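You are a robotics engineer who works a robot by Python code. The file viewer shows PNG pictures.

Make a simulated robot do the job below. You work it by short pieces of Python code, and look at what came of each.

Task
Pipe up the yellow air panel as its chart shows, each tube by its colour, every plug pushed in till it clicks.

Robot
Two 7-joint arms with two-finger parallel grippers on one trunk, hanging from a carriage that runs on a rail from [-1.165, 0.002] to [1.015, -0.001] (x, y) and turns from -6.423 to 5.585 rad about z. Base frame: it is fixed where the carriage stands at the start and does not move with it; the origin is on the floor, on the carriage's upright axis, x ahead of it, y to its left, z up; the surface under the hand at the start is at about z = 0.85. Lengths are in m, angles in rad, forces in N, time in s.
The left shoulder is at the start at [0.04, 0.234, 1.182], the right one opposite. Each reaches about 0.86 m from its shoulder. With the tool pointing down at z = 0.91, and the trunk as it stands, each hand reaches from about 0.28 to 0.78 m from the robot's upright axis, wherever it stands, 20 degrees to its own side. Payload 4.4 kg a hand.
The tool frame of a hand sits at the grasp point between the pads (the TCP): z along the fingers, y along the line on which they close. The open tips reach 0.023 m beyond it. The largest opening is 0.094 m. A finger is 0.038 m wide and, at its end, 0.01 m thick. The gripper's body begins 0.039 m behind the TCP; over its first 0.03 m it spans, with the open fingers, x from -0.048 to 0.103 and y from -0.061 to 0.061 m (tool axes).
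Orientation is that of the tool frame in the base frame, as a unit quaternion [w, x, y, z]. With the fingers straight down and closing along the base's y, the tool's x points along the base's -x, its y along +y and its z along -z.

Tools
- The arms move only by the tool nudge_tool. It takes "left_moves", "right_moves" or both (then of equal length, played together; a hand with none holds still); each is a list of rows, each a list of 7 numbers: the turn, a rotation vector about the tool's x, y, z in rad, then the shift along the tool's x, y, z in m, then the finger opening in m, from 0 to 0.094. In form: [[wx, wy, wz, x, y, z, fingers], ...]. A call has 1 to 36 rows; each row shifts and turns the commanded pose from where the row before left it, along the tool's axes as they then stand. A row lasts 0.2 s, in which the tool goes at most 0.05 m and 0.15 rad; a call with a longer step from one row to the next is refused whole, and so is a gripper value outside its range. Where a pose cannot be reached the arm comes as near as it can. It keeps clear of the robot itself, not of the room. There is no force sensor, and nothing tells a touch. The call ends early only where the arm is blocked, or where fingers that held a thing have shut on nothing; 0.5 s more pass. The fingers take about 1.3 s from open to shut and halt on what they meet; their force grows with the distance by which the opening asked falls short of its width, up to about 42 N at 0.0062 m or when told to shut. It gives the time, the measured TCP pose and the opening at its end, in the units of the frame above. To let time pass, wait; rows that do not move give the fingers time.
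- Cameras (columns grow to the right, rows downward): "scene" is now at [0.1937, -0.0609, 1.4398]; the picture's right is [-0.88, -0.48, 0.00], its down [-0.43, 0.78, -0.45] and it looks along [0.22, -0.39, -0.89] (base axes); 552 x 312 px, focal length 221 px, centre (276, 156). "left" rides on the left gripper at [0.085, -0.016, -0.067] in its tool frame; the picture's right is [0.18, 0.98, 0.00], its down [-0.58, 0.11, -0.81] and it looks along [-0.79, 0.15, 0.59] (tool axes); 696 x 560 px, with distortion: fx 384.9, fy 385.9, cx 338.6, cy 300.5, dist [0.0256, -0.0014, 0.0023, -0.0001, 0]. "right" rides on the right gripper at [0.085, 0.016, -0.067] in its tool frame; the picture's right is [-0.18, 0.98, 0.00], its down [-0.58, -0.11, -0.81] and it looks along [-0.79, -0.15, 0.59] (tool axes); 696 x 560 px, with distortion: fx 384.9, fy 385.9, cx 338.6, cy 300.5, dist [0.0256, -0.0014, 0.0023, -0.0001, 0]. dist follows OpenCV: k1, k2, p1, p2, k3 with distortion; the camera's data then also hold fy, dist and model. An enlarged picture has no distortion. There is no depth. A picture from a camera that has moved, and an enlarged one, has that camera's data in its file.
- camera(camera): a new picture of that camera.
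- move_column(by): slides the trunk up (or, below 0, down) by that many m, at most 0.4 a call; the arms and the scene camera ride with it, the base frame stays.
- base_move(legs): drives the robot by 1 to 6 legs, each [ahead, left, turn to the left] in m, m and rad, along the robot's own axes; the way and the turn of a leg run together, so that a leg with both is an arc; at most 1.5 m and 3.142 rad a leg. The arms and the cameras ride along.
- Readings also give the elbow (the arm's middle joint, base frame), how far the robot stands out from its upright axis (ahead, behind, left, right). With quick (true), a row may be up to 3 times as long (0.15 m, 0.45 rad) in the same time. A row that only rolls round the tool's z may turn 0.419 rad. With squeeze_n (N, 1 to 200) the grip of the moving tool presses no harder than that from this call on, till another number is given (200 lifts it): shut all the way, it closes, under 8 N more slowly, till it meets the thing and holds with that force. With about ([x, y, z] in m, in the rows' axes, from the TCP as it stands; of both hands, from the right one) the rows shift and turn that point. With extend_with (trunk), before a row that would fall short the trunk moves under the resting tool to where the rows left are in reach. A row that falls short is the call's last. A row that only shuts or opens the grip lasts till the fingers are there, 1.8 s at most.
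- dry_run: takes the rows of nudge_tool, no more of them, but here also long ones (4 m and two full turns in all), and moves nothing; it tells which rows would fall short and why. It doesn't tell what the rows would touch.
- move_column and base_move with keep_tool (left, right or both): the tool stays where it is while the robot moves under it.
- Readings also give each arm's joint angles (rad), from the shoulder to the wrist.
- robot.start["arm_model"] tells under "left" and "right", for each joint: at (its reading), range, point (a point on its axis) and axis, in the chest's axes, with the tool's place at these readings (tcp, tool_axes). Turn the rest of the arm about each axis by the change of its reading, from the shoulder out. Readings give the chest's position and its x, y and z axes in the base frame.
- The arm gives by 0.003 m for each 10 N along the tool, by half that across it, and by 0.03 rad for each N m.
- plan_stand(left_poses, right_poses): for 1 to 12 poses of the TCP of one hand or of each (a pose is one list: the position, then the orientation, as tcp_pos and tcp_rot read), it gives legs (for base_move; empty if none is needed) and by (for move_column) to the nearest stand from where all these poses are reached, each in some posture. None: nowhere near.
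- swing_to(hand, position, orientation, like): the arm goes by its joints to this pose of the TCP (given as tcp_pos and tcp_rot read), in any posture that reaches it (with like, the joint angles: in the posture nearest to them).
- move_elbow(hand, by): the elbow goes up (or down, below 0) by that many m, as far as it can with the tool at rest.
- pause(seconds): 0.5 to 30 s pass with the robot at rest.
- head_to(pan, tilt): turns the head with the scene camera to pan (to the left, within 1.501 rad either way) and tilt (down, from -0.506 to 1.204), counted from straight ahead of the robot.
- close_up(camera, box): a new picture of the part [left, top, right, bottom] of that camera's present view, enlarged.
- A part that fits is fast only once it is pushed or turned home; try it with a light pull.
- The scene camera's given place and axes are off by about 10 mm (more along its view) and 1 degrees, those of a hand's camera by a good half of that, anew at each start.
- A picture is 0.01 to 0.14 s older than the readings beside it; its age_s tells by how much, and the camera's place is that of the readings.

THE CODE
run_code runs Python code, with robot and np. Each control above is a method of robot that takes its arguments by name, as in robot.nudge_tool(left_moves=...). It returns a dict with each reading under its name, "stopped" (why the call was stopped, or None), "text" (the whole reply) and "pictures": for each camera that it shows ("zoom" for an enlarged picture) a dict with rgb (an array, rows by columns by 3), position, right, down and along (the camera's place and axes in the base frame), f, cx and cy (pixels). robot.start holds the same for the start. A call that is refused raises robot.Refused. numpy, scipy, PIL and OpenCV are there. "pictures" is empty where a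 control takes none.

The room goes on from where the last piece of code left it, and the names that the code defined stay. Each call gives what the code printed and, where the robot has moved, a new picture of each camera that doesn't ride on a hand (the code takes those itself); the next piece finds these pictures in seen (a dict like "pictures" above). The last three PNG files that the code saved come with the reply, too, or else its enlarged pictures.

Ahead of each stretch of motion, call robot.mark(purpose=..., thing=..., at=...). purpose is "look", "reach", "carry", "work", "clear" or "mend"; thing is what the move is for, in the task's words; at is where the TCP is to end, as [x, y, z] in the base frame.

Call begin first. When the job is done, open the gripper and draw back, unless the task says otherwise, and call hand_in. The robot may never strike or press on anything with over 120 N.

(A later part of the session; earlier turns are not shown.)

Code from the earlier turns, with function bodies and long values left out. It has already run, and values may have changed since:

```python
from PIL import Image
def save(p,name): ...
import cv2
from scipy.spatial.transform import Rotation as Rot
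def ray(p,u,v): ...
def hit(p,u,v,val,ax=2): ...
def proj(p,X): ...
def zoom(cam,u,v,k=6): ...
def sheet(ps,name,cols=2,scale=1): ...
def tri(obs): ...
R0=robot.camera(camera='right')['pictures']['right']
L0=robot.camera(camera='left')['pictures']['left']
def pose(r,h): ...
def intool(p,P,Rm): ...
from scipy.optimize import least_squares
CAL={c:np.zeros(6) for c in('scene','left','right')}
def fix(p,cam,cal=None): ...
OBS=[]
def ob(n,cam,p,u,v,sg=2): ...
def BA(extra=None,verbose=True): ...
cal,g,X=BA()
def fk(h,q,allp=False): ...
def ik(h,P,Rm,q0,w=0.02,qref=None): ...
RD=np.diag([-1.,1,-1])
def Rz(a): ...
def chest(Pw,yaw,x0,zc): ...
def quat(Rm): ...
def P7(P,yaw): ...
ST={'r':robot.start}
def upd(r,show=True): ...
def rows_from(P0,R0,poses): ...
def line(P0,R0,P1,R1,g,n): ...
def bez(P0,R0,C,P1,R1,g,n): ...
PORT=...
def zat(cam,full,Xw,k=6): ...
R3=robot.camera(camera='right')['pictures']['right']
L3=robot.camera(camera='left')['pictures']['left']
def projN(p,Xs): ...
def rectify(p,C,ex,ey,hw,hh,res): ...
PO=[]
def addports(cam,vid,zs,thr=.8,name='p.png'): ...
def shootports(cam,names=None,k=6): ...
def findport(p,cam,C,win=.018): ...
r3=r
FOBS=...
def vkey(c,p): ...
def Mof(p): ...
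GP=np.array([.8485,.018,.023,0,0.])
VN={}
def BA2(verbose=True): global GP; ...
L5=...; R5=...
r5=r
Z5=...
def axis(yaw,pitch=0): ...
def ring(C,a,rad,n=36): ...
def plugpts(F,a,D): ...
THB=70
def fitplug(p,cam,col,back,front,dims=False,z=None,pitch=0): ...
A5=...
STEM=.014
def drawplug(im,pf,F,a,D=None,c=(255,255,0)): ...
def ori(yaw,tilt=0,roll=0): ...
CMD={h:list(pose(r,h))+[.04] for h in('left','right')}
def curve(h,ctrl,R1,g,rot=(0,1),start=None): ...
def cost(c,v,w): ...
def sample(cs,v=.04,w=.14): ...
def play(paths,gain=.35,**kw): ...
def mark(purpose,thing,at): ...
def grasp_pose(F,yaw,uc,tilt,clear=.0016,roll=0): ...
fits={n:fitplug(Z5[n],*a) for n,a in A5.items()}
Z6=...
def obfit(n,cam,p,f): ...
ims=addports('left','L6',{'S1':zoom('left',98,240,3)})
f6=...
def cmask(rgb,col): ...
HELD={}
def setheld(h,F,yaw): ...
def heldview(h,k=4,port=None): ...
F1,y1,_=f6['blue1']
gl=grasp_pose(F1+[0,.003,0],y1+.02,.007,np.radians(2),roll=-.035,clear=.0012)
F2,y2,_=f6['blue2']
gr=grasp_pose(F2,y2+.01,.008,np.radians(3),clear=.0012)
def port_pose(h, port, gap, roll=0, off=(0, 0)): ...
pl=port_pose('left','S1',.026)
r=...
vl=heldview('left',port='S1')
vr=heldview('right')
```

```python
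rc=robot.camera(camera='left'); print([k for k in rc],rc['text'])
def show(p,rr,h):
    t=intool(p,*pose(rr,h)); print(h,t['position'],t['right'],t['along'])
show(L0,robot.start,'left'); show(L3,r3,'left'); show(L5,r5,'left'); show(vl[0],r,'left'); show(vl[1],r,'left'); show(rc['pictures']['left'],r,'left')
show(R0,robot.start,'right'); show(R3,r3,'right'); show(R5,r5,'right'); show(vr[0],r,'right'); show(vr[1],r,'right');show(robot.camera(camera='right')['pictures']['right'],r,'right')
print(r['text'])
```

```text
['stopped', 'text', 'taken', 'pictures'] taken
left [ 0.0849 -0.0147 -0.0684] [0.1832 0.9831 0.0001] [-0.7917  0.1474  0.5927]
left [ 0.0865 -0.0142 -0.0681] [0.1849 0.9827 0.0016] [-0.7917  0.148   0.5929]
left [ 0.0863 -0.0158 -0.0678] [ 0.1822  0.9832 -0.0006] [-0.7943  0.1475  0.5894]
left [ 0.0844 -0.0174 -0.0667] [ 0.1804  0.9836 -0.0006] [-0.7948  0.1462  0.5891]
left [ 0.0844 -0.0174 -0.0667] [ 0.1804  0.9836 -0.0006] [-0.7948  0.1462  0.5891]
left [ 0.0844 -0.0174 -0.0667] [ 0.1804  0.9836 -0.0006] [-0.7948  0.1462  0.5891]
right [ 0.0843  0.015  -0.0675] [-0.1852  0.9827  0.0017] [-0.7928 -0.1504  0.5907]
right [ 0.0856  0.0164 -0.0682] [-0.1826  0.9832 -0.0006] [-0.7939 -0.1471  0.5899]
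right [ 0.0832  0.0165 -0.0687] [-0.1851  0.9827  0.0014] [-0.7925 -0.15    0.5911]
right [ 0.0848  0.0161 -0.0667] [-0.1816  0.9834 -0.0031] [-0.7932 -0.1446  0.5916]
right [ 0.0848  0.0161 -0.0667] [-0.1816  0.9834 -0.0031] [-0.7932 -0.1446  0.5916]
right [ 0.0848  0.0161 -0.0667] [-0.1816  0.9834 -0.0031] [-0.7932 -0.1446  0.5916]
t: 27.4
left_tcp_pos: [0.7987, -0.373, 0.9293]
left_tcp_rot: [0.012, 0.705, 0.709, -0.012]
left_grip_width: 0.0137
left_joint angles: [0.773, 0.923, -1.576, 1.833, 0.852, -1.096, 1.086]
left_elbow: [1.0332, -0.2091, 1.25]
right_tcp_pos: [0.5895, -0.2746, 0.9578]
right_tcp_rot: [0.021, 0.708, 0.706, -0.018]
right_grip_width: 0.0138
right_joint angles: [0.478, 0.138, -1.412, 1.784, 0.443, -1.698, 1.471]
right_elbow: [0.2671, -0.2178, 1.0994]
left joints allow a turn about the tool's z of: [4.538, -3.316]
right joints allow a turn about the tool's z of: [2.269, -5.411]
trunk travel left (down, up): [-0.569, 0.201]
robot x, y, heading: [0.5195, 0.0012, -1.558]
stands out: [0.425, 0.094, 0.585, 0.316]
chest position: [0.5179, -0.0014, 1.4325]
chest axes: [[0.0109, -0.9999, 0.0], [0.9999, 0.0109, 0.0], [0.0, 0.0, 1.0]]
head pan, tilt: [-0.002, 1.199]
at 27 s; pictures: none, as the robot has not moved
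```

```python
def mkNOM(sg):
    rt=np.array([.183*sg,.9831,0]); al=np.array([-.7931,.1476*sg,.591]); M=np.stack([rt,np.cross(al,rt),al],1); U,_,Vt=np.linalg.svd(M)
    return np.array([.085,-.0158*sg,-.0674]),U@Vt
NOM={'left':mkNOM(1),'right':mkNOM(-1)}
def nom(p,h):
    q=dict(p); q['position']=NOM[h][0]; q['right'],q['down'],q['along']=NOM[h][1].T; return q
FOBS+=[('left',Z6['blue1'],249,51,(1,-.017,1)),('left',Z6['blue1'],592,106,(1,.017,1)),('left',Z6['blue1'],484,343,(-1,.017,1)),
('right',Z6['blue2'],837-696,120,(1,-.015,1)),('right',Z6['blue2'],941-696,366,(-1,-.015,1)),('right',Z6['blue2'],1174-696,62,(1,.015,1))]
FOBS[:]=[(c,nom(p,c),u,v,k) for c,p,u,v,k in FOBS]
def truetool(h,p):
    v=VN.get(vkey(h,p),np.zeros(6)); M=Mof(p); O=p['position']+M@v[:3]; M=M@Rot.from_rotvec(v[3:]).as_matrix()
    Rm=M@NOM[h][1].T; return O-Rm@NOM[h][0],Rm
def heldview(h,k=3.6):
    full=robot.camera(camera=h)['pictures'][h]; Ft,a=HELD[h]
    z=zoom(h,360 if h=='left' else 338,268,k); pf=fix(nom(z,h),h)
    return full,z,drawplug(z['rgb'].copy(),pf,Ft,a)
ims=addports('left','L7',shootports('left',['S2','JP']))+addports('right','R7',shootports('right',['S2','JP','BP','OP']))
sheet(ims,'b.png',3,.6)
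import inspect
def BA2(verbose=False):
    global GP
    cams=list(CAL); names=sorted({o[0] for o in OBS}); pn=list(PORT)
    A=[(c,vkey(c,p),len(pn)+names.index(n),p,(u,v),sg*1.3) for n,c,p,u,v,sg in OBS]+[(c,vkey(c,p),pn.index(n),p,uv,max(.7,p['f']*.00008/np.linalg.norm(PORT[n]-p['position']))) for n,c,vid,p,uv in PO]
    views=sorted({a[1] for a in A}); nv=len(views)
    ci=np.array([cams.index(a[0]) for a in A]+[cams.index(f[0]) for f in FOBS]); vi=np.array([views.index(a[1]) for a in A]+[nv]*len(FOBS)); pi=np.array([a[2] for a in A])
    ps=[a[3] for a in A]+[f[1] for f in FOBS]
    Ms=np.array([Mof(p) for p in ps]); Os=np.array([p['position'] for p in ps]); F=np.array([p['f'] for p in ps]); C=np.array([[p['cx'],p['cy']] for p in ps])
    UV=np.array([a[4] for a in A]+[f[2:4] for f in FOBS],float); SG=np.array([a[5] for a in A]+[f[1]['f']*.002 for f in FOBS]); FS=np.array([f[4] for f in FOBS],float)
    ont=[i for i,n in enumerate(names) if n[-2:] in('1b','2b')]
    def un(x): return x[:18].reshape(3,6),x[18:23],x[23:35],x[35:35+3*len(names)].reshape(-1,3),x[35+3*len(names):].reshape(-1,6)
    def ports(g,pp): return np.stack([pp[:10],pp[10]+g[4]*(pp[:10]-.5),np.full(10,pp[11])],1)
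    def res(x):
        cal,g,pp,Xs,vn=un(x); Pts=np.vstack([np.vstack([ports(g,pp),Xs])[pi],np.stack([FS[:,0]*g[1],FS[:,1]+np.sign(FS[:,1])*g[3],FS[:,2]*g[2]],1)])
        d=np.einsum('nij,ni->nj',Ms,Pts-Os); v=np.vstack([vn,np.zeros(6)])[vi]; c=cal[ci]
        d=Rot.from_rotvec(-v[:,3:]).apply(d-v[:,:3]); d=Rot.from_rotvec(-c[:,3:]).apply(d-c[:,:3])
        e=(C+F[:,None]*d[:,:2]/d[:,2:]-UV)/SG[:,None]
        k=np.array([1,.6,.6])[:,None]
        return np.concatenate([e.ravel(),(cal/(k*np.array([.008,.008,.012,.015,.015,.015]))).ravel(),(vn/np.array([.0009]*3+[.0017]*3)).ravel(),
          [(g[0]-.85)/.003,(g[1]-.0187)/.0005,(g[2]-.023)/.0004,g[3]/.0005,g[4]/.03],(Xs[ont,2]-g[0]-.0075)/.0003])
    X0=[X[n] if n in X else tri([(fix(o[2],o[1]),o[3],o[4]) for o in OBS if o[0]==n])[0] for n in names]
    x0=np.concatenate([CAL[c] for c in cams]+[GP,[PORT[n][0] for n in pn],PORT['BP'][1:]]+X0+[VN.get(v,np.zeros(6)) for v in views])
    o=least_squares(res,x0,loss='soft_l1',f_scale=2,x_scale=.001,ftol=1e-6); cal,g,pp,Xs,vn=un(o.x)
    sd=np.sqrt(np.diag(np.linalg.inv(o.jac.T@o.jac))); scal,sg,sp,_,_=un(sd)
    CAL.update(dict(zip(cams,cal))); GP=g; PORT.update(dict(zip(pn,ports(g,pp)))); X.update(dict(zip(names,Xs))); VN.update(dict(zip(views,vn)))
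    print('cost',round(o.cost,1),len(o.fun)-len(x0),'g',g,'port yz',pp[10:])
    if verbose:
        print(pp,sg[0],sp[[5,10,11]])
        for i,c in enumerate(cams): print(c,cal[i],'+-',scal[i])
        for v,n in zip(views,vn): print(v[0],np.array(v[1:4]),(n*1000).round(1))
BA2(True)
vl=heldview('left'); vr=heldview('right'); sheet([vl[2],vr[2]],'a.png')
for h,v in(('left',vl),('right',vr)):
    P,Rm=truetool(h,v[0]); print(h,P,CMD[h][0],pose(r,h)[0],Rot.from_matrix(Rm@RD).as_euler('ZYX'),'tip',P+Rm@(HELD[h][0]+HELD[h][1]*STEM))
for h,n in(('left','blue1'),('right','blue2')): print(h,truetool(h,Z6[n])[0],X[n+'b'])
```

```text
L7 S2 [-2.4  0.  -0.3] 0.98  | L7 JP [-2.3  0.  -0.4] 0.98  | 
R7 S2 [3.2 0.  1.1] 0.98  | R7 JP [2.9 0.  0.6] 0.99  | R7 BP [14.2  0.   5.6] 0.52 skip | R7 OP [ 3.2  0.  -1.4] 0.98  | 
cost 35.7 189 g [ 0.851   0.0185  0.023   0.0008 -0.0003] port yz [-0.4254  0.9108]
[ 0.7982  0.7484  0.6787  0.6287  0.5788  0.5041  0.4542  0.3695  0.2895  0.1847 -0.4254  0.9108] 0.0007921787439880468 [0.0005 0.0005 0.0007]
scene [ 0.0048  0.0054 -0.0016 -0.0091  0.0018  0.0087] +- [0.0016 0.002  0.0013 0.0026 0.002  0.0015]
left [-0.007   0.0028 -0.0076 -0.0088 -0.0099 -0.0067] +- [0.0003 0.0004 0.0005 0.002  0.0018 0.0014]
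right [ 0.0007 -0.0007  0.0015 -0.0058 -0.0006  0.0095] +- [0.0002 0.0004 0.0005 0.002  0.0016 0.0015]
left [ 0.3151 -0.197   1.2031] [-0.9  0.1  0.7 -0.4 -1.5 -0.2]
left [ 0.4694 -0.0623  1.2713] [ 0.5 -0.4 -0.   0.8  0.4  1. ]
left [ 0.7189 -0.3287  1.0962] [-0.2  0.8  0.6 -0.5  0.1 -0.5]
left [ 0.7493 -0.3756  0.9491] [-0.2  0.2 -0.5 -0.5 -0.   0.4]
left [ 0.7808 -0.2865  0.9931] [ 0.7  0.3  0.2 -0.2  0.4  0.2]
right [ 0.2111 -0.4101  1.2472] [ 1.4 -0.6 -0.5  0.9  2.7  0.1]
right [ 0.2636 -0.2375  1.2674] [-0.2  0.3  0.1 -0.6  0.3 -0.2]
right [ 0.3667 -0.2951  0.9499] [-0.7 -0.6 -0.1  0.2 -0.3 -0.1]
right [ 0.4106 -0.2827  1.0706] [ 0.9  0.   0.  -0.1  0.7  0.2]
right [ 0.6056 -0.1863  1.0198] [-1.5  0.2 -0.2 -0.7 -3.3 -3.7]
scene [ 0.1013 -0.176   1.6891] [-0.2 -0.2  0.1  0.6 -0.3  0.4]
scene [ 0.1937 -0.0609  1.4398] [-0.   0.2 -0.3 -0.3  0.2 -0.3]
scene [ 0.1937 -0.0609  1.6902] [ 0.1  0.2 -0.2 -0.2 -0.   0.1]
scene [ 0.5206 -0.222   1.6831] [ 0.2 -0.1  0.4 -0.2  0.2 -0.2]
left [ 0.7977 -0.374   0.929 ] [ 0.7987 -0.3732  0.9285] [ 0.7987 -0.373   0.9293] [-1.5676 -0.0363  0.0014] tip [ 0.7978 -0.4149  0.9111]
right [ 0.5884 -0.2745  0.9573] [ 0.5898 -0.2749  0.956 ] [ 0.5895 -0.2746  0.9578] [-1.5728 -0.0548  0.0025] tip [ 0.5883 -0.3158  0.9386]
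left [ 0.8371 -0.3746  0.8843] [ 0.833  -0.3756  0.8584]
right [ 0.2876 -0.2532  0.8869] [ 0.2919 -0.2536  0.8585]
at 27 s; pictures: b.png, a.png
```

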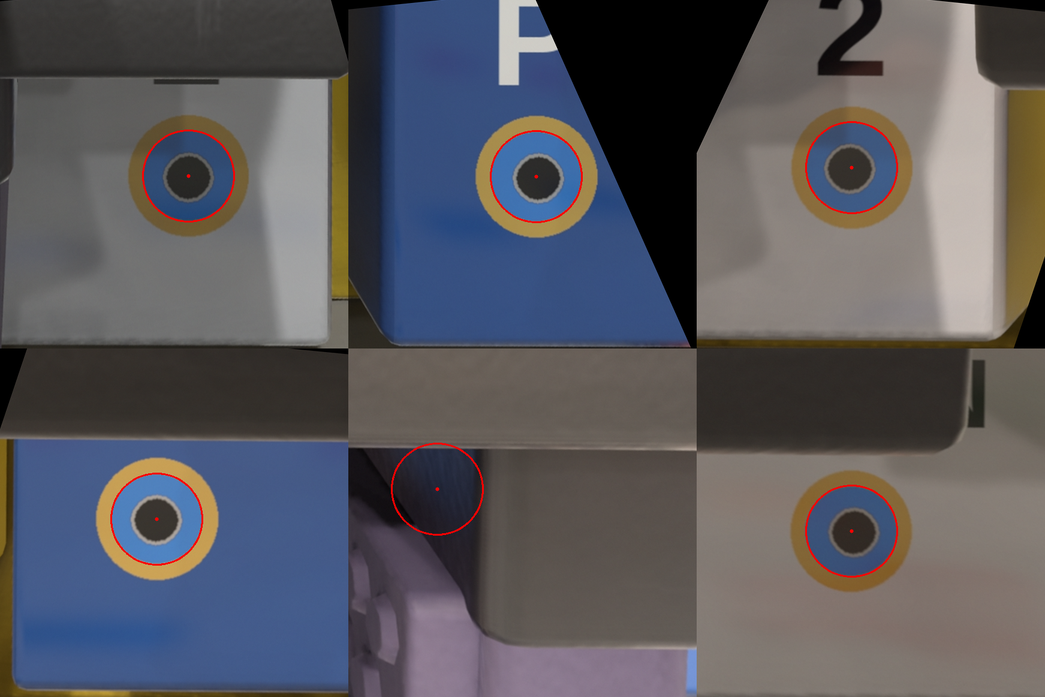

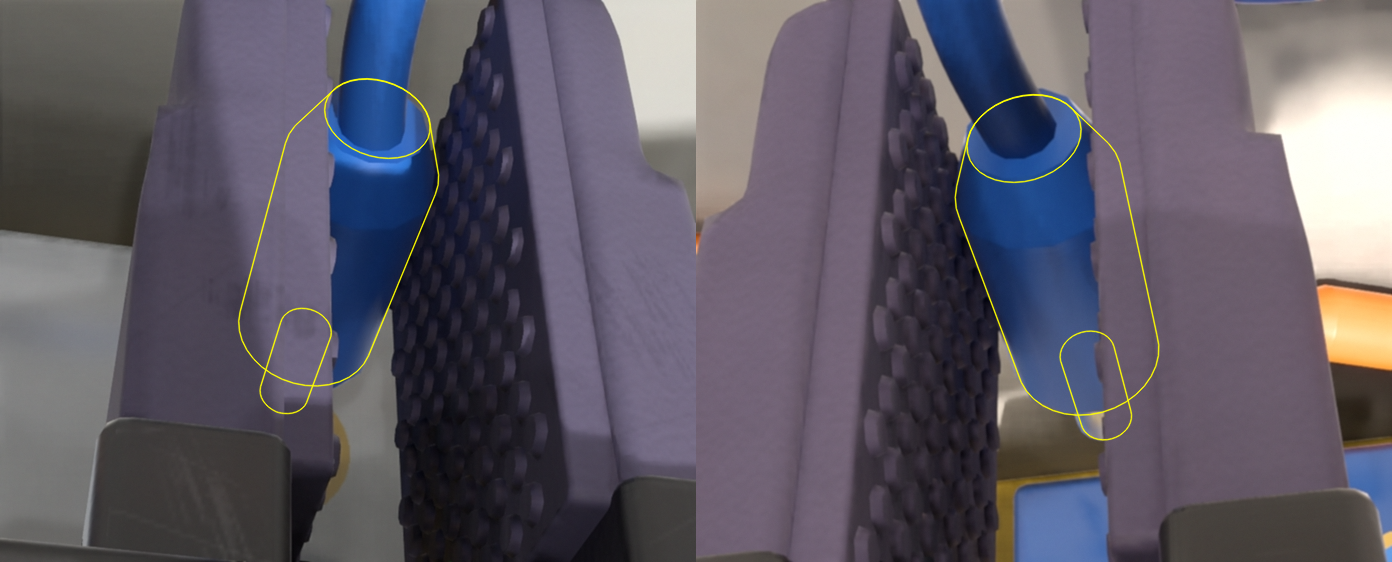

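```python
def locate(h,names=None,thr=.9,keep=False):
    zs=shootports(h,names); obs=[]
    for n,p in zs.items():
        Xp,uv,sc,im=findport(p,h,PORT[n],win=.006)
        if sc>thr: obs.append((n,p,uv))
    p0=robot.camera(camera=h)['pictures'][h]; k=vkey(h,p0); M=Mof(p0); c=CAL[h]; Pr,Rr=pose(ST['r'],h)
    def res(v):
        e=[]
        for n,p,uv in obs:
            d=M.T@(PORT[n]-p['position']); d=Rot.from_rotvec(-v[3:]).apply(d-v[:3]); d=Rot.from_rotvec(-c[3:]).apply(d-c[:3])
            e+=list((d[:2]-(uv-[p['cx'],p['cy']])/p['f']*d[2])/.0001)
        VN[k]=v; P,Rm=truetool(h,p0)
        return np.array(e+list(v/np.array([.0009]*3+[.0018]*3))+list((P-Pr)/.0006)+list(Rot.from_matrix(Rm@Rr.T).as_rotvec()/.002))
    o=least_squares(res,np.zeros(6),x_scale=.001); VN[k]=o.x; P,Rm=truetool(h,p0)
    if keep:
        for n,p,uv in obs: PO.append((n,h,'x',{a:x for a,x in p.items() if a!='rgb'},uv))
    print(' locate',h,[o_[0] for o_ in obs],'cost',round(o.cost,1),P,'-CMD mm',((P-CMD[h][0])*1000).round(1))
    return P,Rm
def rel(h,T,port):
    P,Rm=T; Ft,a=HELD[h]; tip=P+Rm@(Ft+a*STEM)-PORT[port]; print(' ',h,port,'tip-port mm',(tip*1000).round(1),'gap',round(tip[1]*1000+14,1),'axis',(Rm@a).round(3)); return tip
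def setpitch(h,deg): HELD[h]=(HELD[h][0],np.array([-np.cos(np.radians(deg)),0,np.sin(np.radians(deg))]))
def push_path(h,T,port,gaps,roll=0):
    dP=CMD[h][0]-T[0]; dR=CMD[h][1]@T[1].T; out=[]
    for g in gaps:
        P,Rm=port_pose(h,port,g*.001,roll); out.append((P+dP,dR@Rm,0.))
    return out
setpitch('left',2.9); HELD['left'][0][:]+=[-.0002,0,-.0001]
T=locate('left'); rel('left',T,'S1')
PP=push_path('left',T,'S1',[20,16,12.5,9,5,1,-2,-4.5])
mark('work','blue plug into air supply 1',PP[-1][0])
r=play({'left':PP[:4]},gain=0)
T2=locate('left'); rel('left',T2,'S1')
v2=heldview('left'); sheet([vl[2],v2[2]],'a.png')
```

```text
locate left ['S2', 'JP'] cost 4.1 [ 0.7977 -0.3737  0.9292] -CMD mm [-1.  -0.5  0.6]
  left S1 tip-port mm [-0.3 10.6  0.3] gap 24.6 axis [ 0.004 -1.    -0.015]
t 28.6 rows 4 stopped None chest [0.5181, -0.001, 1.4326]
  left [ 0.7998 -0.3885  0.9265] err mm [ 0.6  0.1 -1.1] mrad [ 8. -3. -2.] w 0.0137 q [ 0.78  0.91 -1.57  1.79  0.87 -1.09  1.05] elb [ 1.03 -0.21  1.25]
 locate left ['S2'] cost 4.7 [ 0.7984 -0.3884  0.9274] -CMD mm [-0.8  0.2 -0.2]
  left S1 tip-port mm [-0.  -4.2 -1.2] gap 9.8 axis [-0.004 -1.    -0.01 ]
at 29 s; pictures: scene, a.png
```

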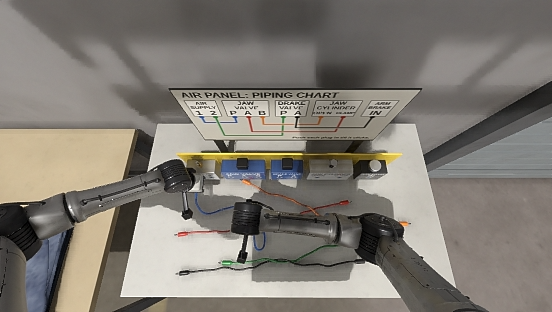

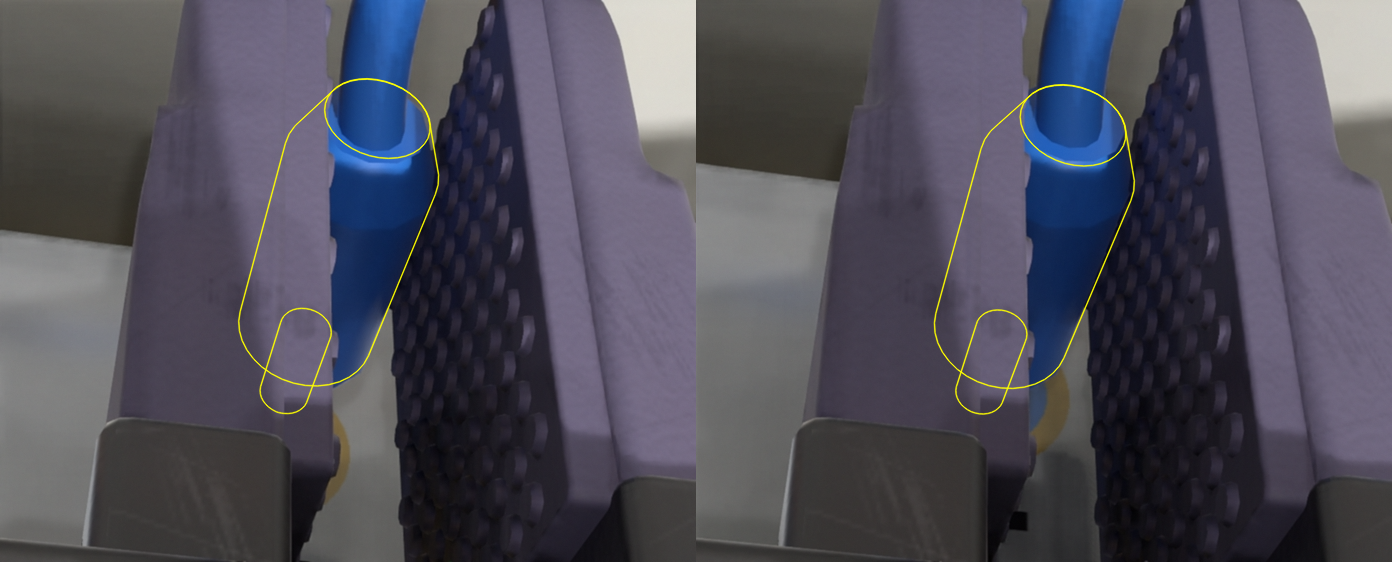

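```python
r=play({'left':[(P+[0,0,.0004],Rm,g) for P,Rm,g in PP[4:]]},gain=0)
T3=locate('left'); rel('left',T3,'S1')
v3=heldview('left'); sheet([v3[0],v3[2]],'a.png')
sheet([zoom('scene',200,175,6)],'b.png',1,2)
```

```text
t 29.8 rows 4 stopped None chest [0.5179, 0.0007, 1.4313]
  left [ 0.7997 -0.3964  0.9282] err mm [0.5 5.7 0.2] mrad [17. -9. -3.] w 0.0137 q [ 0.8   0.89 -1.56  1.76  0.9  -1.1   1.03] elb [ 1.03 -0.22  1.25]
 locate left ['S2'] cost 4.5 [ 0.7985 -0.3962  0.9286] -CMD mm [-0.7  5.9  0.6]
  left S1 tip-port mm [  0.2 -11.8  -0.4] gap 2.2 axis [-0.005 -1.    -0.018]
at 30 s; pictures: scene, a.png, b.png
```

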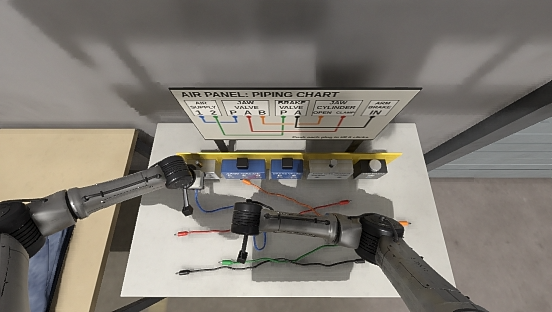

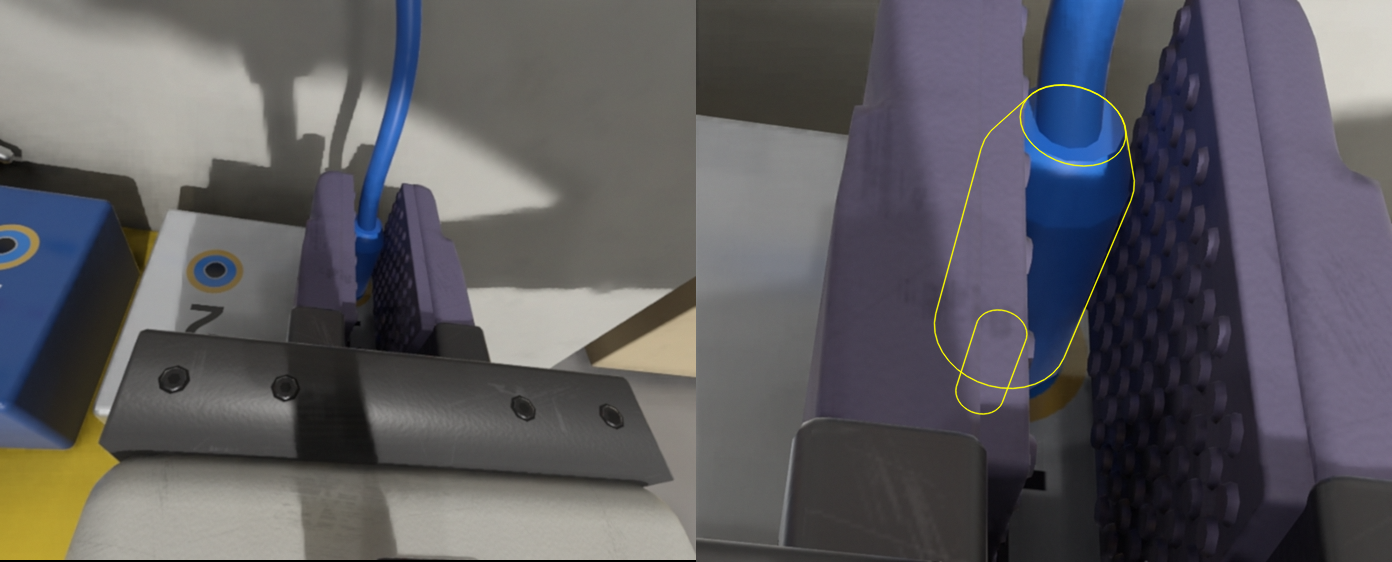

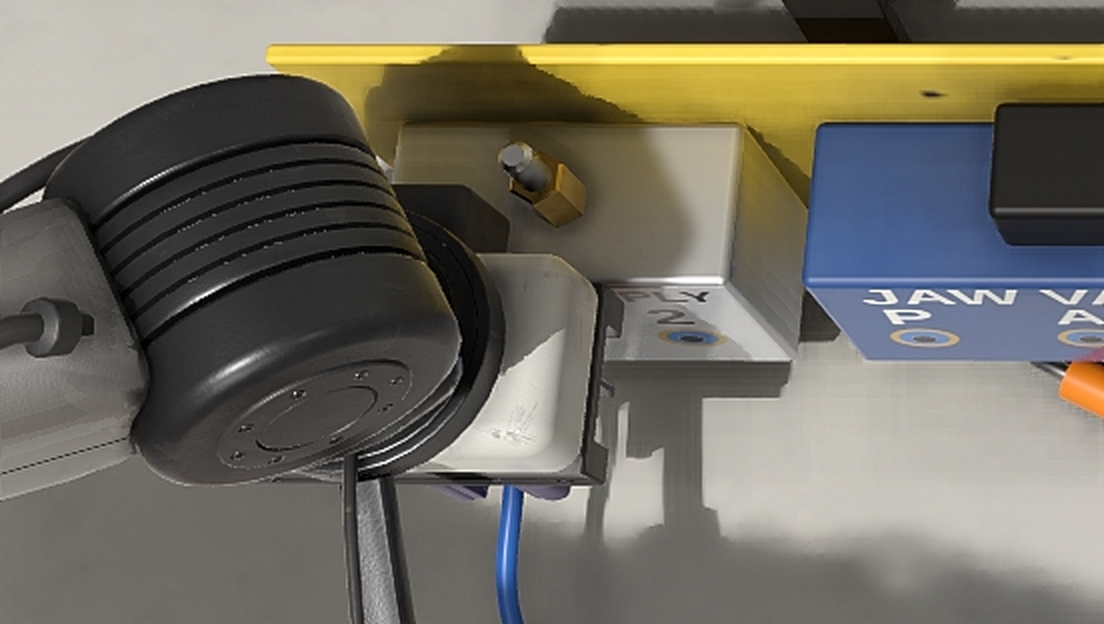

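```python
P,Rm,g=CMD['left']
r=play({'left':[(P+[0,-.0035,0],Rm,0.)]},gain=0)
T4=locate('left'); rel('left',T4,'S1')
v4=heldview('left'); sheet([v3[1]['rgb'][60:500,230:500],v4[1]['rgb'][60:500,230:500]],'a.png',2,2.2)
```

```text
t 30.3 rows 1 stopped None chest [0.5185, 0.0013, 1.4323]
  left [ 0.8009 -0.3977  0.9281] err mm [1.7 7.9 0.1] mrad [18. -7. -3.] w 0.0137 q [ 0.8   0.89 -1.56  1.76  0.91 -1.1   1.02] elb [ 1.02 -0.22  1.25]
 locate left ['S2'] cost 8.8 [ 0.7987 -0.3978  0.9287] -CMD mm [-0.5  7.8  0.7]
  left S1 tip-port mm [  0.3 -13.4  -0.3] gap 0.6 axis [-0.005 -1.    -0.021]
at 30 s; pictures: scene, a.png
```

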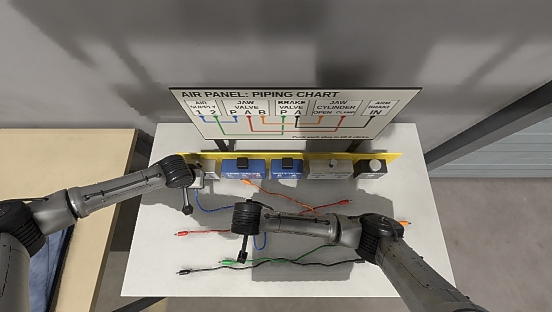

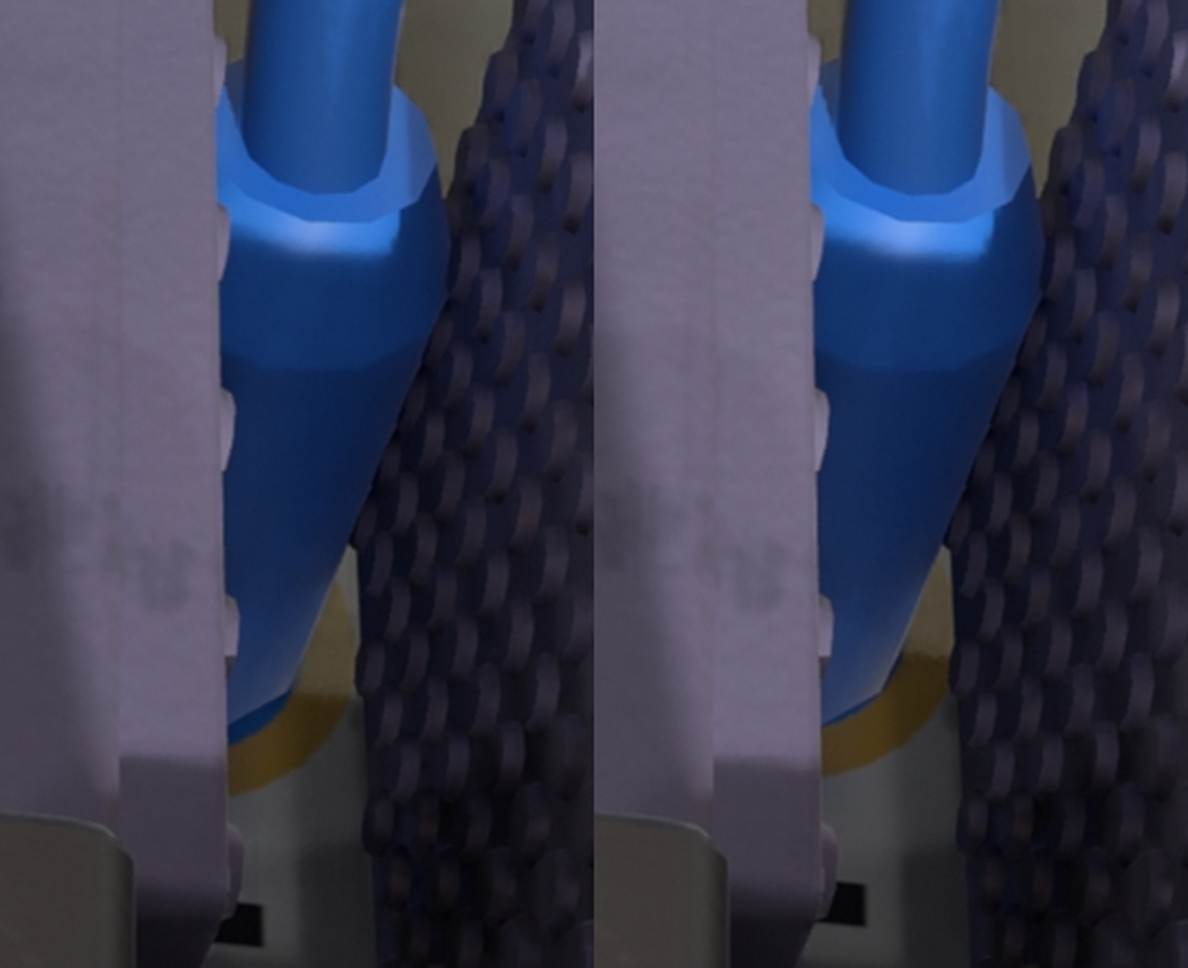

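```python
P,Rm,g=CMD['left']
r=play({'left':[(P+[0,-.0025,0],Rm,0.)]},gain=0)
T5=locate('left'); rel('left',T5,'S1'); v5=heldview('left')
P,Rm,g=CMD['left']
mark('work','light pull on the blue plug in air supply 1',P+[0,.015,0])
r=play({'left':[(P+[0,.009,0],Rm,0.),(P+[0,.015,0],Rm,0.)]},gain=0)
T6=locate('left'); rel('left',T6,'S1'); v6=heldview('left')
sheet([v[1]['rgb'][60:500,260:480] for v in(v4,v5,v6)],'a.png',3,2.2)
```

```text
t 30.8 rows 1 stopped None chest [0.5186, 0.0016, 1.4323]
  left [ 0.8009 -0.3978  0.9282] err mm [ 1.7 10.3  0.2] mrad [22. -3. -3.] w 0.0137 q [ 0.8   0.88 -1.56  1.75  0.91 -1.1   1.02] elb [ 1.02 -0.22  1.25]
 locate left ['S2'] cost 10.0 [ 0.7988 -0.3975  0.929 ] -CMD mm [-0.5 10.6  1. ]
  left S1 tip-port mm [  0.3 -13.   -0.2] gap 1.0 axis [-0.006 -1.    -0.023]
t 31.5 rows 2 stopped None chest [0.5177, -0.0026, 1.4315]
  left [ 0.801  -0.3972  0.9277] err mm [ 1.8 -4.1 -0.3] mrad [ 3. -3. -3.] w 0.0137 q [ 0.79  0.9  -1.56  1.77  0.88 -1.09  1.03] elb [ 1.03 -0.22  1.25]
 locate left ['S2'] cost 8.7 [ 0.7987 -0.3973  0.9283] -CMD mm [-0.5 -4.2  0.3]
  left S1 tip-port mm [  0.3 -13.1  -0.1] gap 0.9 axis [-0.005 -1.    -0.004]
at 31 s; pictures: scene, a.png
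```

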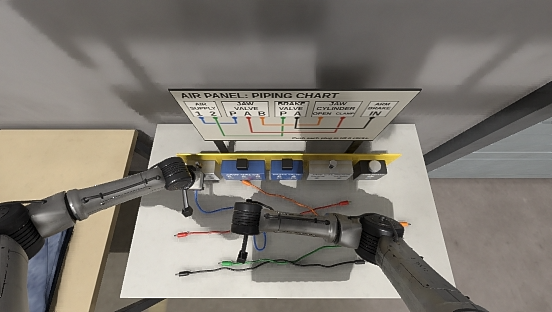

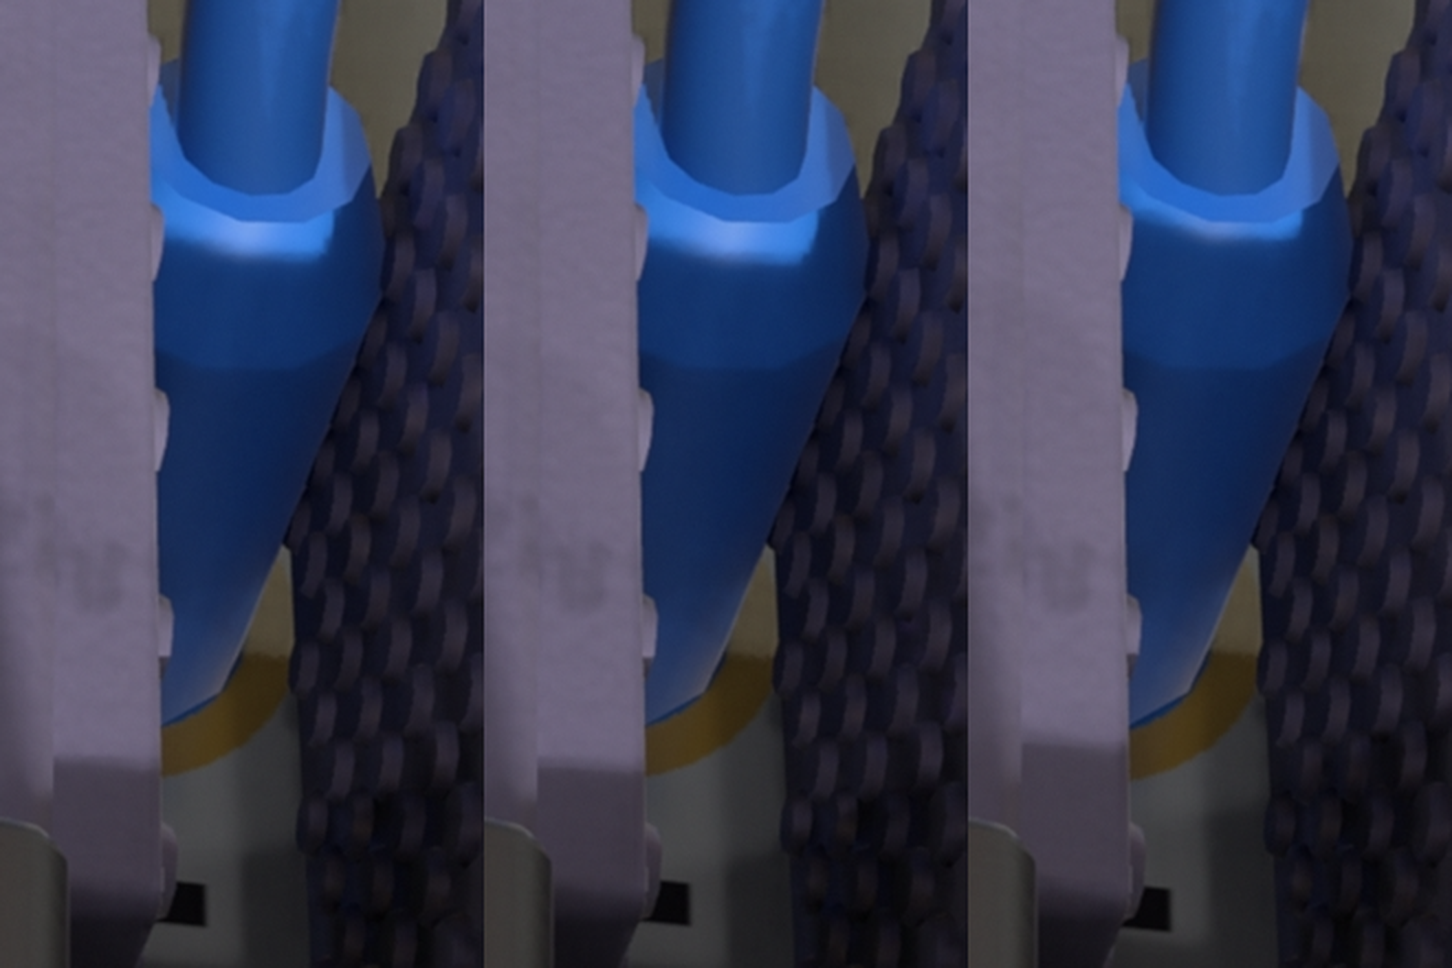

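```python
def release(h,back=.0042,g=.03):
    P,Rm,_=CMD[h]; P=P-[0,back,0]; return [(P,Rm,0.),(P,Rm,g)]
def hold(h,n): return [tuple(CMD[h])]*n
rl=release('left'); P0=rl[-1][0]; pr=port_pose('right','JP',.024)
S=sample({'left':curve('left',[P0+[0,.015,.05],(.82,-.32,.985),(.845,-.27,.98)],ori(-.85,.035),.03,(.35,1),start=rl[-1]),
 'right':curve('right',[(.63,-.28,.955),(.679,-.31,.935),pr[0]],pr[1],0.)},v=.035)
mark('carry','blue tube to jaw valve P',pr[0])
r=play({'left':rl+S['left'],'right':hold('right',3)+S['right']})
T=locate('right',keep=True); rel('right',T,'JP')
vr=heldview('right'); L8=robot.camera(camera='left')['pictures']['left']; sheet([vr[0],vr[2],L8,zat('left',L8,PORT['S1'],4)],'a.png')
sheet([zoom('scene',205,180,8)],'b.png',1,2)
```

```text
t 34.7 rows 12 stopped None chest [0.5169, -0.0, 1.4313]
  left [ 0.8461 -0.2707  0.9814] err mm [ 1.1 -0.7  1.4] mrad [-1.  0. -4.] w 0.0295 q [ 0.59  1.21 -1.48  2.19  0.72 -1.15  1.88] elb [ 1.09 -0.13  1.3 ]
  right [ 0.6766 -0.3748  0.9301] err mm [-2.1 -0.6  0.5] mrad [-3. -3. -3.] w 0.0138 q [ 0.61 -0.15 -1.35  1.21  0.51 -1.49  1.29] elb [ 0.37 -0.26  1.14]
 locate right ['S2', 'JB'] cost 4.3 [ 0.6764 -0.374   0.9301] -CMD mm [-1.6  0.4  0.3]
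  right JP tip-port mm [-2.4 10.2  0.6] gap 24.2 axis [-0.004 -1.     0.002]
at 37 s; pictures: scene, a.png, b.png
```

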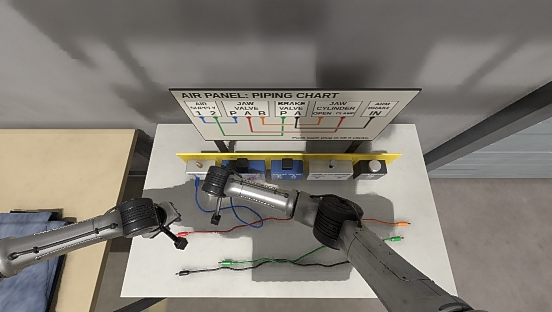

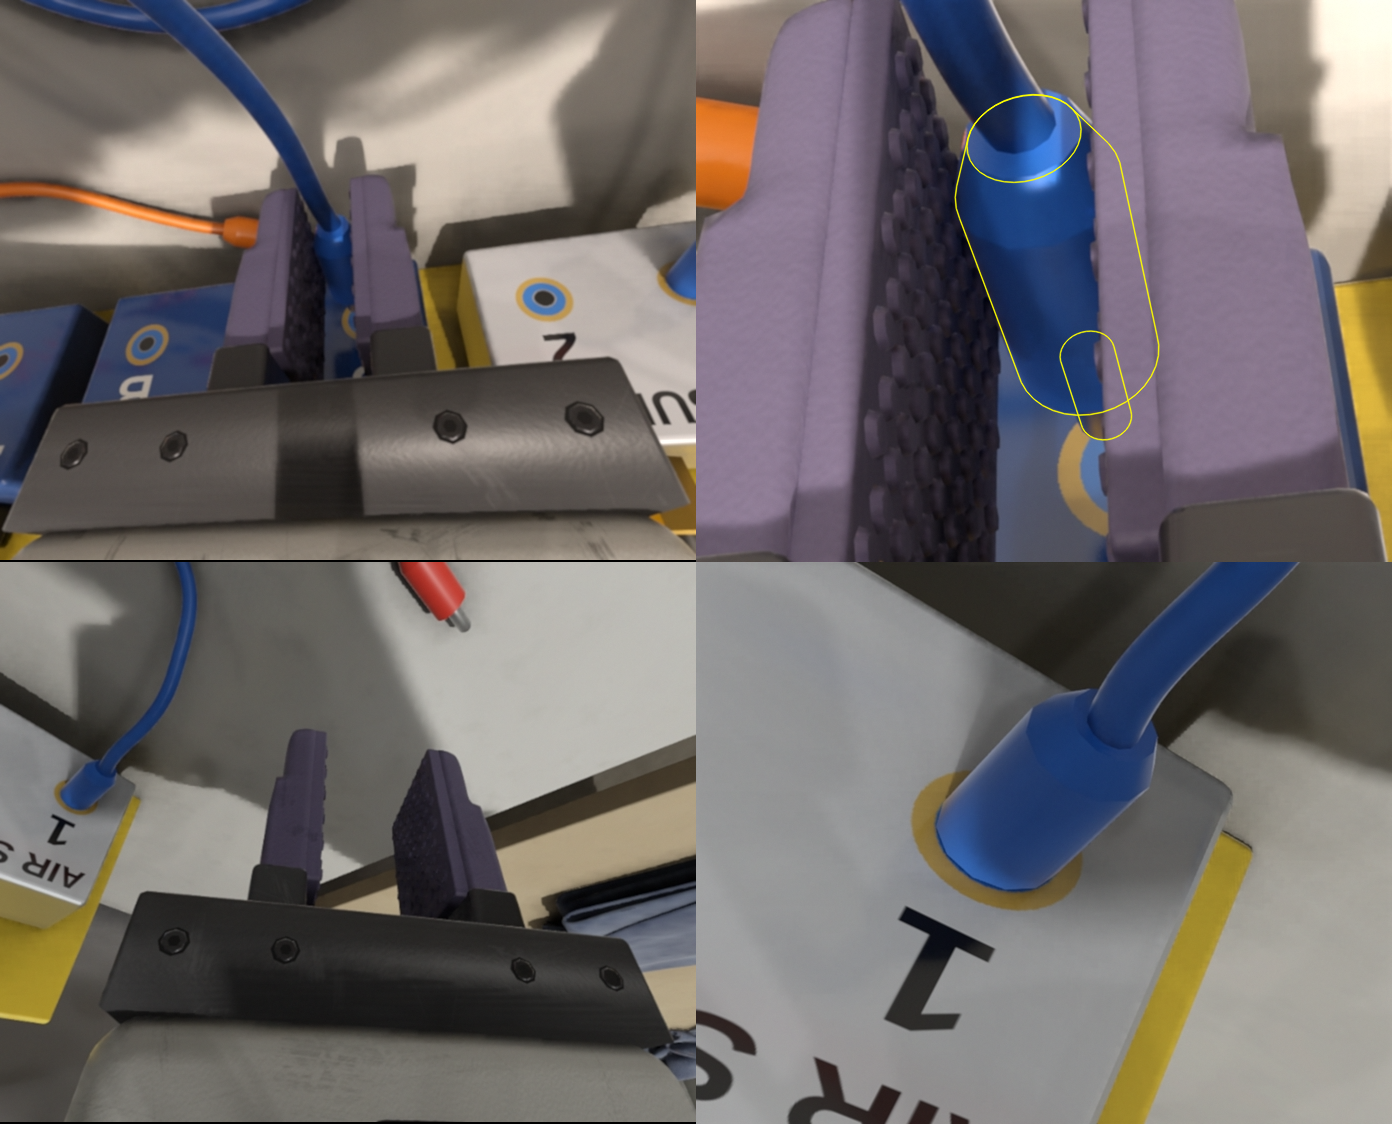

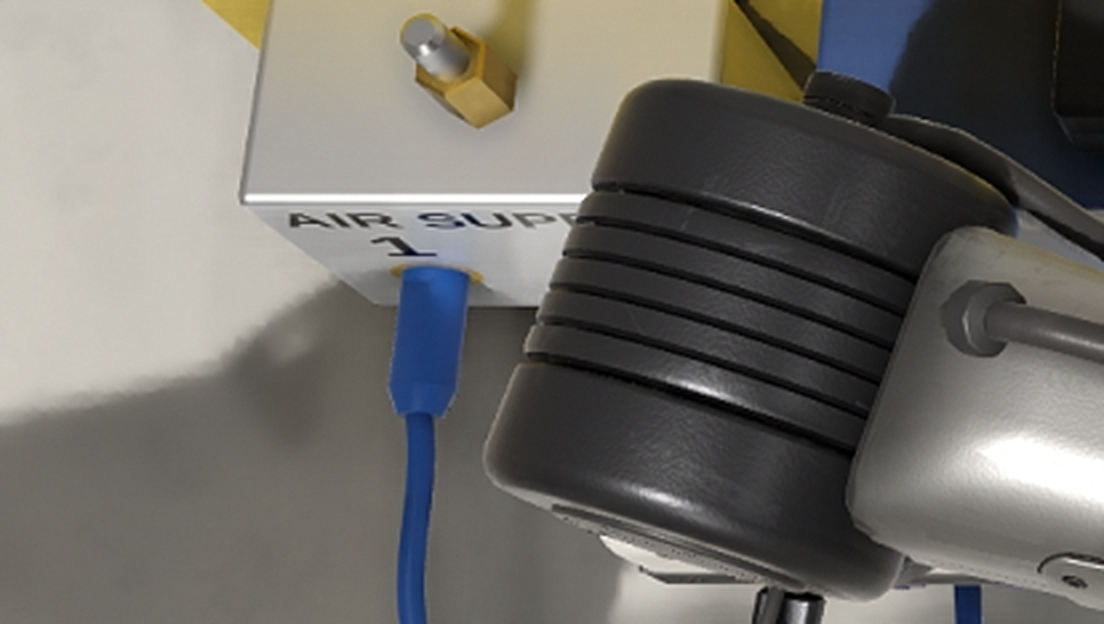

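```python
def crop(v,h): return v[1]['rgb'][40:500,260:480]
def insert(h,port,thing,T,roll=0,over=-10):
    PP=push_path(h,T,port,[20,16,12,8,3,-2,-7,over,-2,5],roll)
    mark('work',thing,PP[5][0])
    play({h:PP[:4]},gain=0); t=rel(h,locate(h),port); va=heldview(h)
    if t[1]>-.0032:
        sheet([va[0],va[2]],'a.png'); print('NOT ENTERED'); return False
    play({h:PP[4:8]},gain=0); rel(h,locate(h),port); vb=heldview(h)
    mark('work','light pull: '+thing,PP[9][0])
    play({h:PP[8:]},gain=0); rel(h,locate(h),port); vc=heldview(h)
    sheet([crop(v,h) for v in(va,vb,vc)],'a.png',3,2); return True
T=locate('right'); rel('right',T,'JP')
insert('right','JP','blue plug into jaw valve P',T)
```

```text
locate right ['S2', 'JB'] cost 4.0 [ 0.6764 -0.374   0.93  ] -CMD mm [-1.6  0.4  0.2]
  right JP tip-port mm [-2.5 10.1  0.5] gap 24.1 axis [-0.004 -1.     0.002]
t 38.9 rows 4 stopped None chest [0.5167, 0.0001, 1.4314]
  right [ 0.6809 -0.3893  0.928 ] err mm [ 0.6  1.2 -1.4] mrad [0. 3. 2.] w 0.0138 q [ 0.63 -0.17 -1.33  1.14  0.52 -1.48  1.25] elb [ 0.38 -0.26  1.14]
 locate right ['S2', 'JB'] cost 11.0 [ 0.6789 -0.3887  0.9292] -CMD mm [-1.5  1.8 -0.1]
  right JP tip-port mm [ 0.2 -4.5 -0.4] gap 9.5 axis [ 0.003 -1.    -0.001]
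t 40.4 rows 4 stopped None chest [0.5179, 0.0007, 1.4332]
  right [ 0.6801 -0.4003  0.9282] err mm [-0.2  8.2 -1.2] mrad [ 7.  7. -0.] w 0.0138 q [ 0.65 -0.19 -1.32  1.09  0.54 -1.46  1.22] elb [ 0.39 -0.27  1.15]
 locate right ['S2', 'JB'] cost 7.7 [ 0.6789 -0.3994  0.9294] -CMD mm [-1.4  9.2  0.1]
  right JP tip-port mm [  0.1 -15.   -0.5] gap -1.0 axis [ 0.   -1.   -0.01]
t 41.2 rows 2 stopped None chest [0.5182, -0.0011, 1.4334]
  right [ 0.6801 -0.3983  0.9294] err mm [-0.2 -4.8  0. ] mrad [-5.  0.  3.] w 0.0138 q [ 0.64 -0.18 -1.32  1.12  0.52 -1.46  1.23] elb [ 0.38 -0.26  1.15]
 locate right ['S2', 'JB'] cost 8.4 [ 0.6786 -0.3984  0.9291] -CMD mm [-1.7 -4.9 -0.3]
  right JP tip-port mm [  0.  -14.3  -0.3] gap -0.3 axis [ 0.004 -1.     0.004]
at 41 s; pictures: scene, a.png
```

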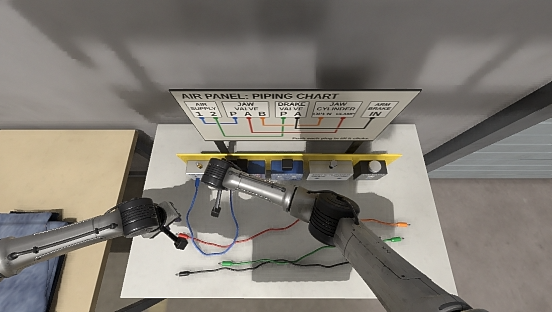

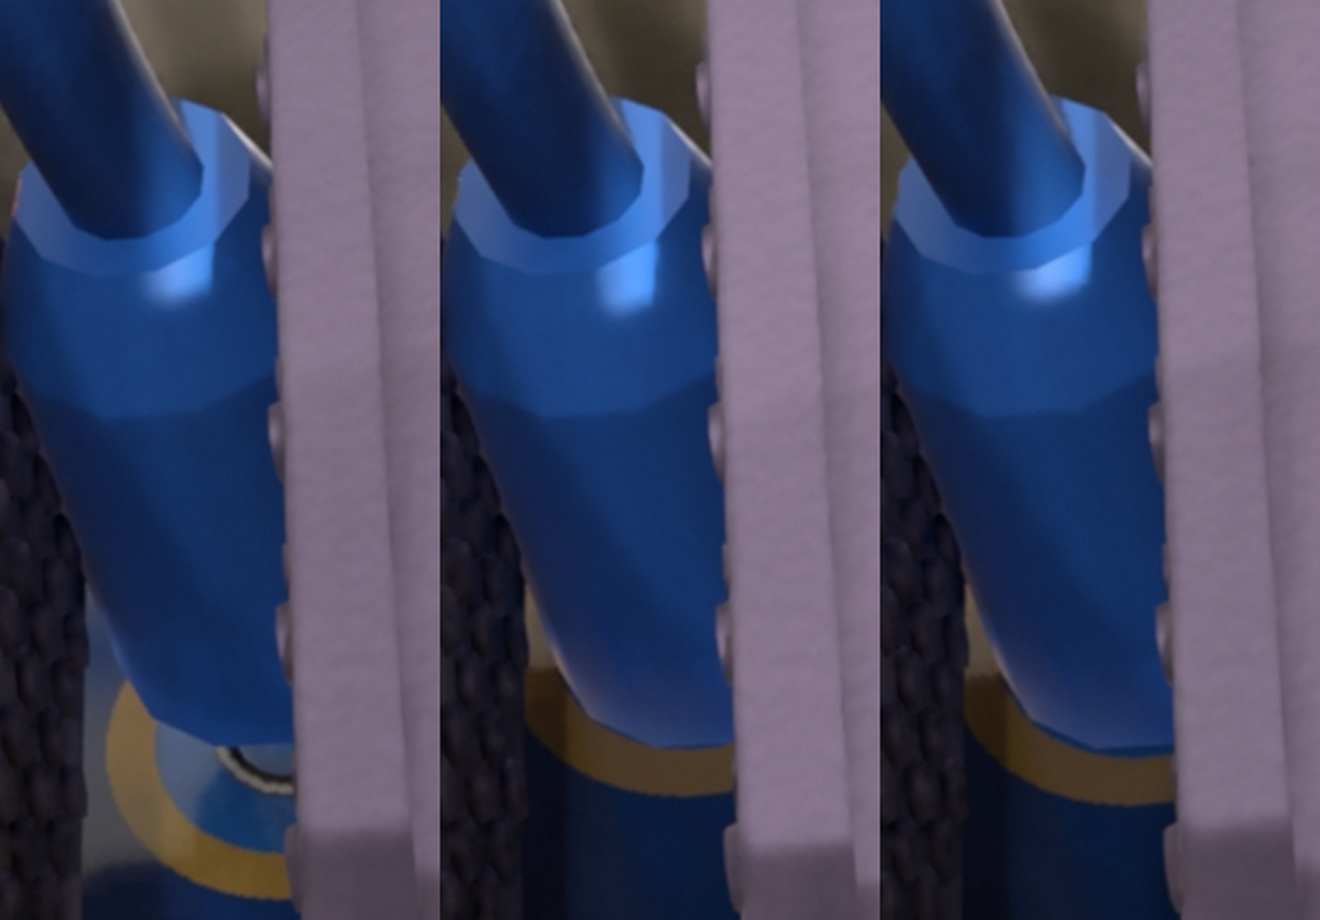

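```python
def topview(name='b.png',box=(130,140,430,300),scale=2.4):
    p=robot.close_up(camera='scene',box=list(box))['pictures']['zoom']; sheet([p],name,1,scale); return p
def mosaic(name='b.png'):
    # a plan view of the table from several enlarged scene pictures; left of the picture is +x
    res=.0007; acc=None
    for u in (165,240,315,390):
        for v in (180,220,260,290):
            p=fix(zoom('scene',u,v,6),'scene'); C=[.48,-.245,.858]
            im=rectify(p,C,(-1,0,0),(0,1,0),.53,.215,res); q=dict(p); q['rgb']=np.full_like(p['rgb'],255); m=rectify(q,C,(-1,0,0),(0,1,0),.53,.215,res)[...,0]==255
            m=cv2.erode(m.astype(np.uint8),np.ones((5,5)))>0
            if acc is None: acc=np.zeros_like(im)
            acc[m]=im[m]
    for x in np.arange(0,1.01,.1):
        i=int((1.01-x)/res); cv2.line(acc,(i,0),(i,8),(255,0,255),1); cv2.putText(acc,'%.1f'%x,(i+2,20),0,.45,(255,0,255),1)
        for y in(-.4,-.3,-.2,-.1): cv2.drawMarker(acc,(i,int((y+.46)/res)),(255,0,255),0,7,1)
    Image.fromarray(acc).save(name)
mosaic()
sheet([zoom('scene',195,235,6)],'a.png',1,2)
```

```text
at 41 s; pictures: b.png, a.png
```

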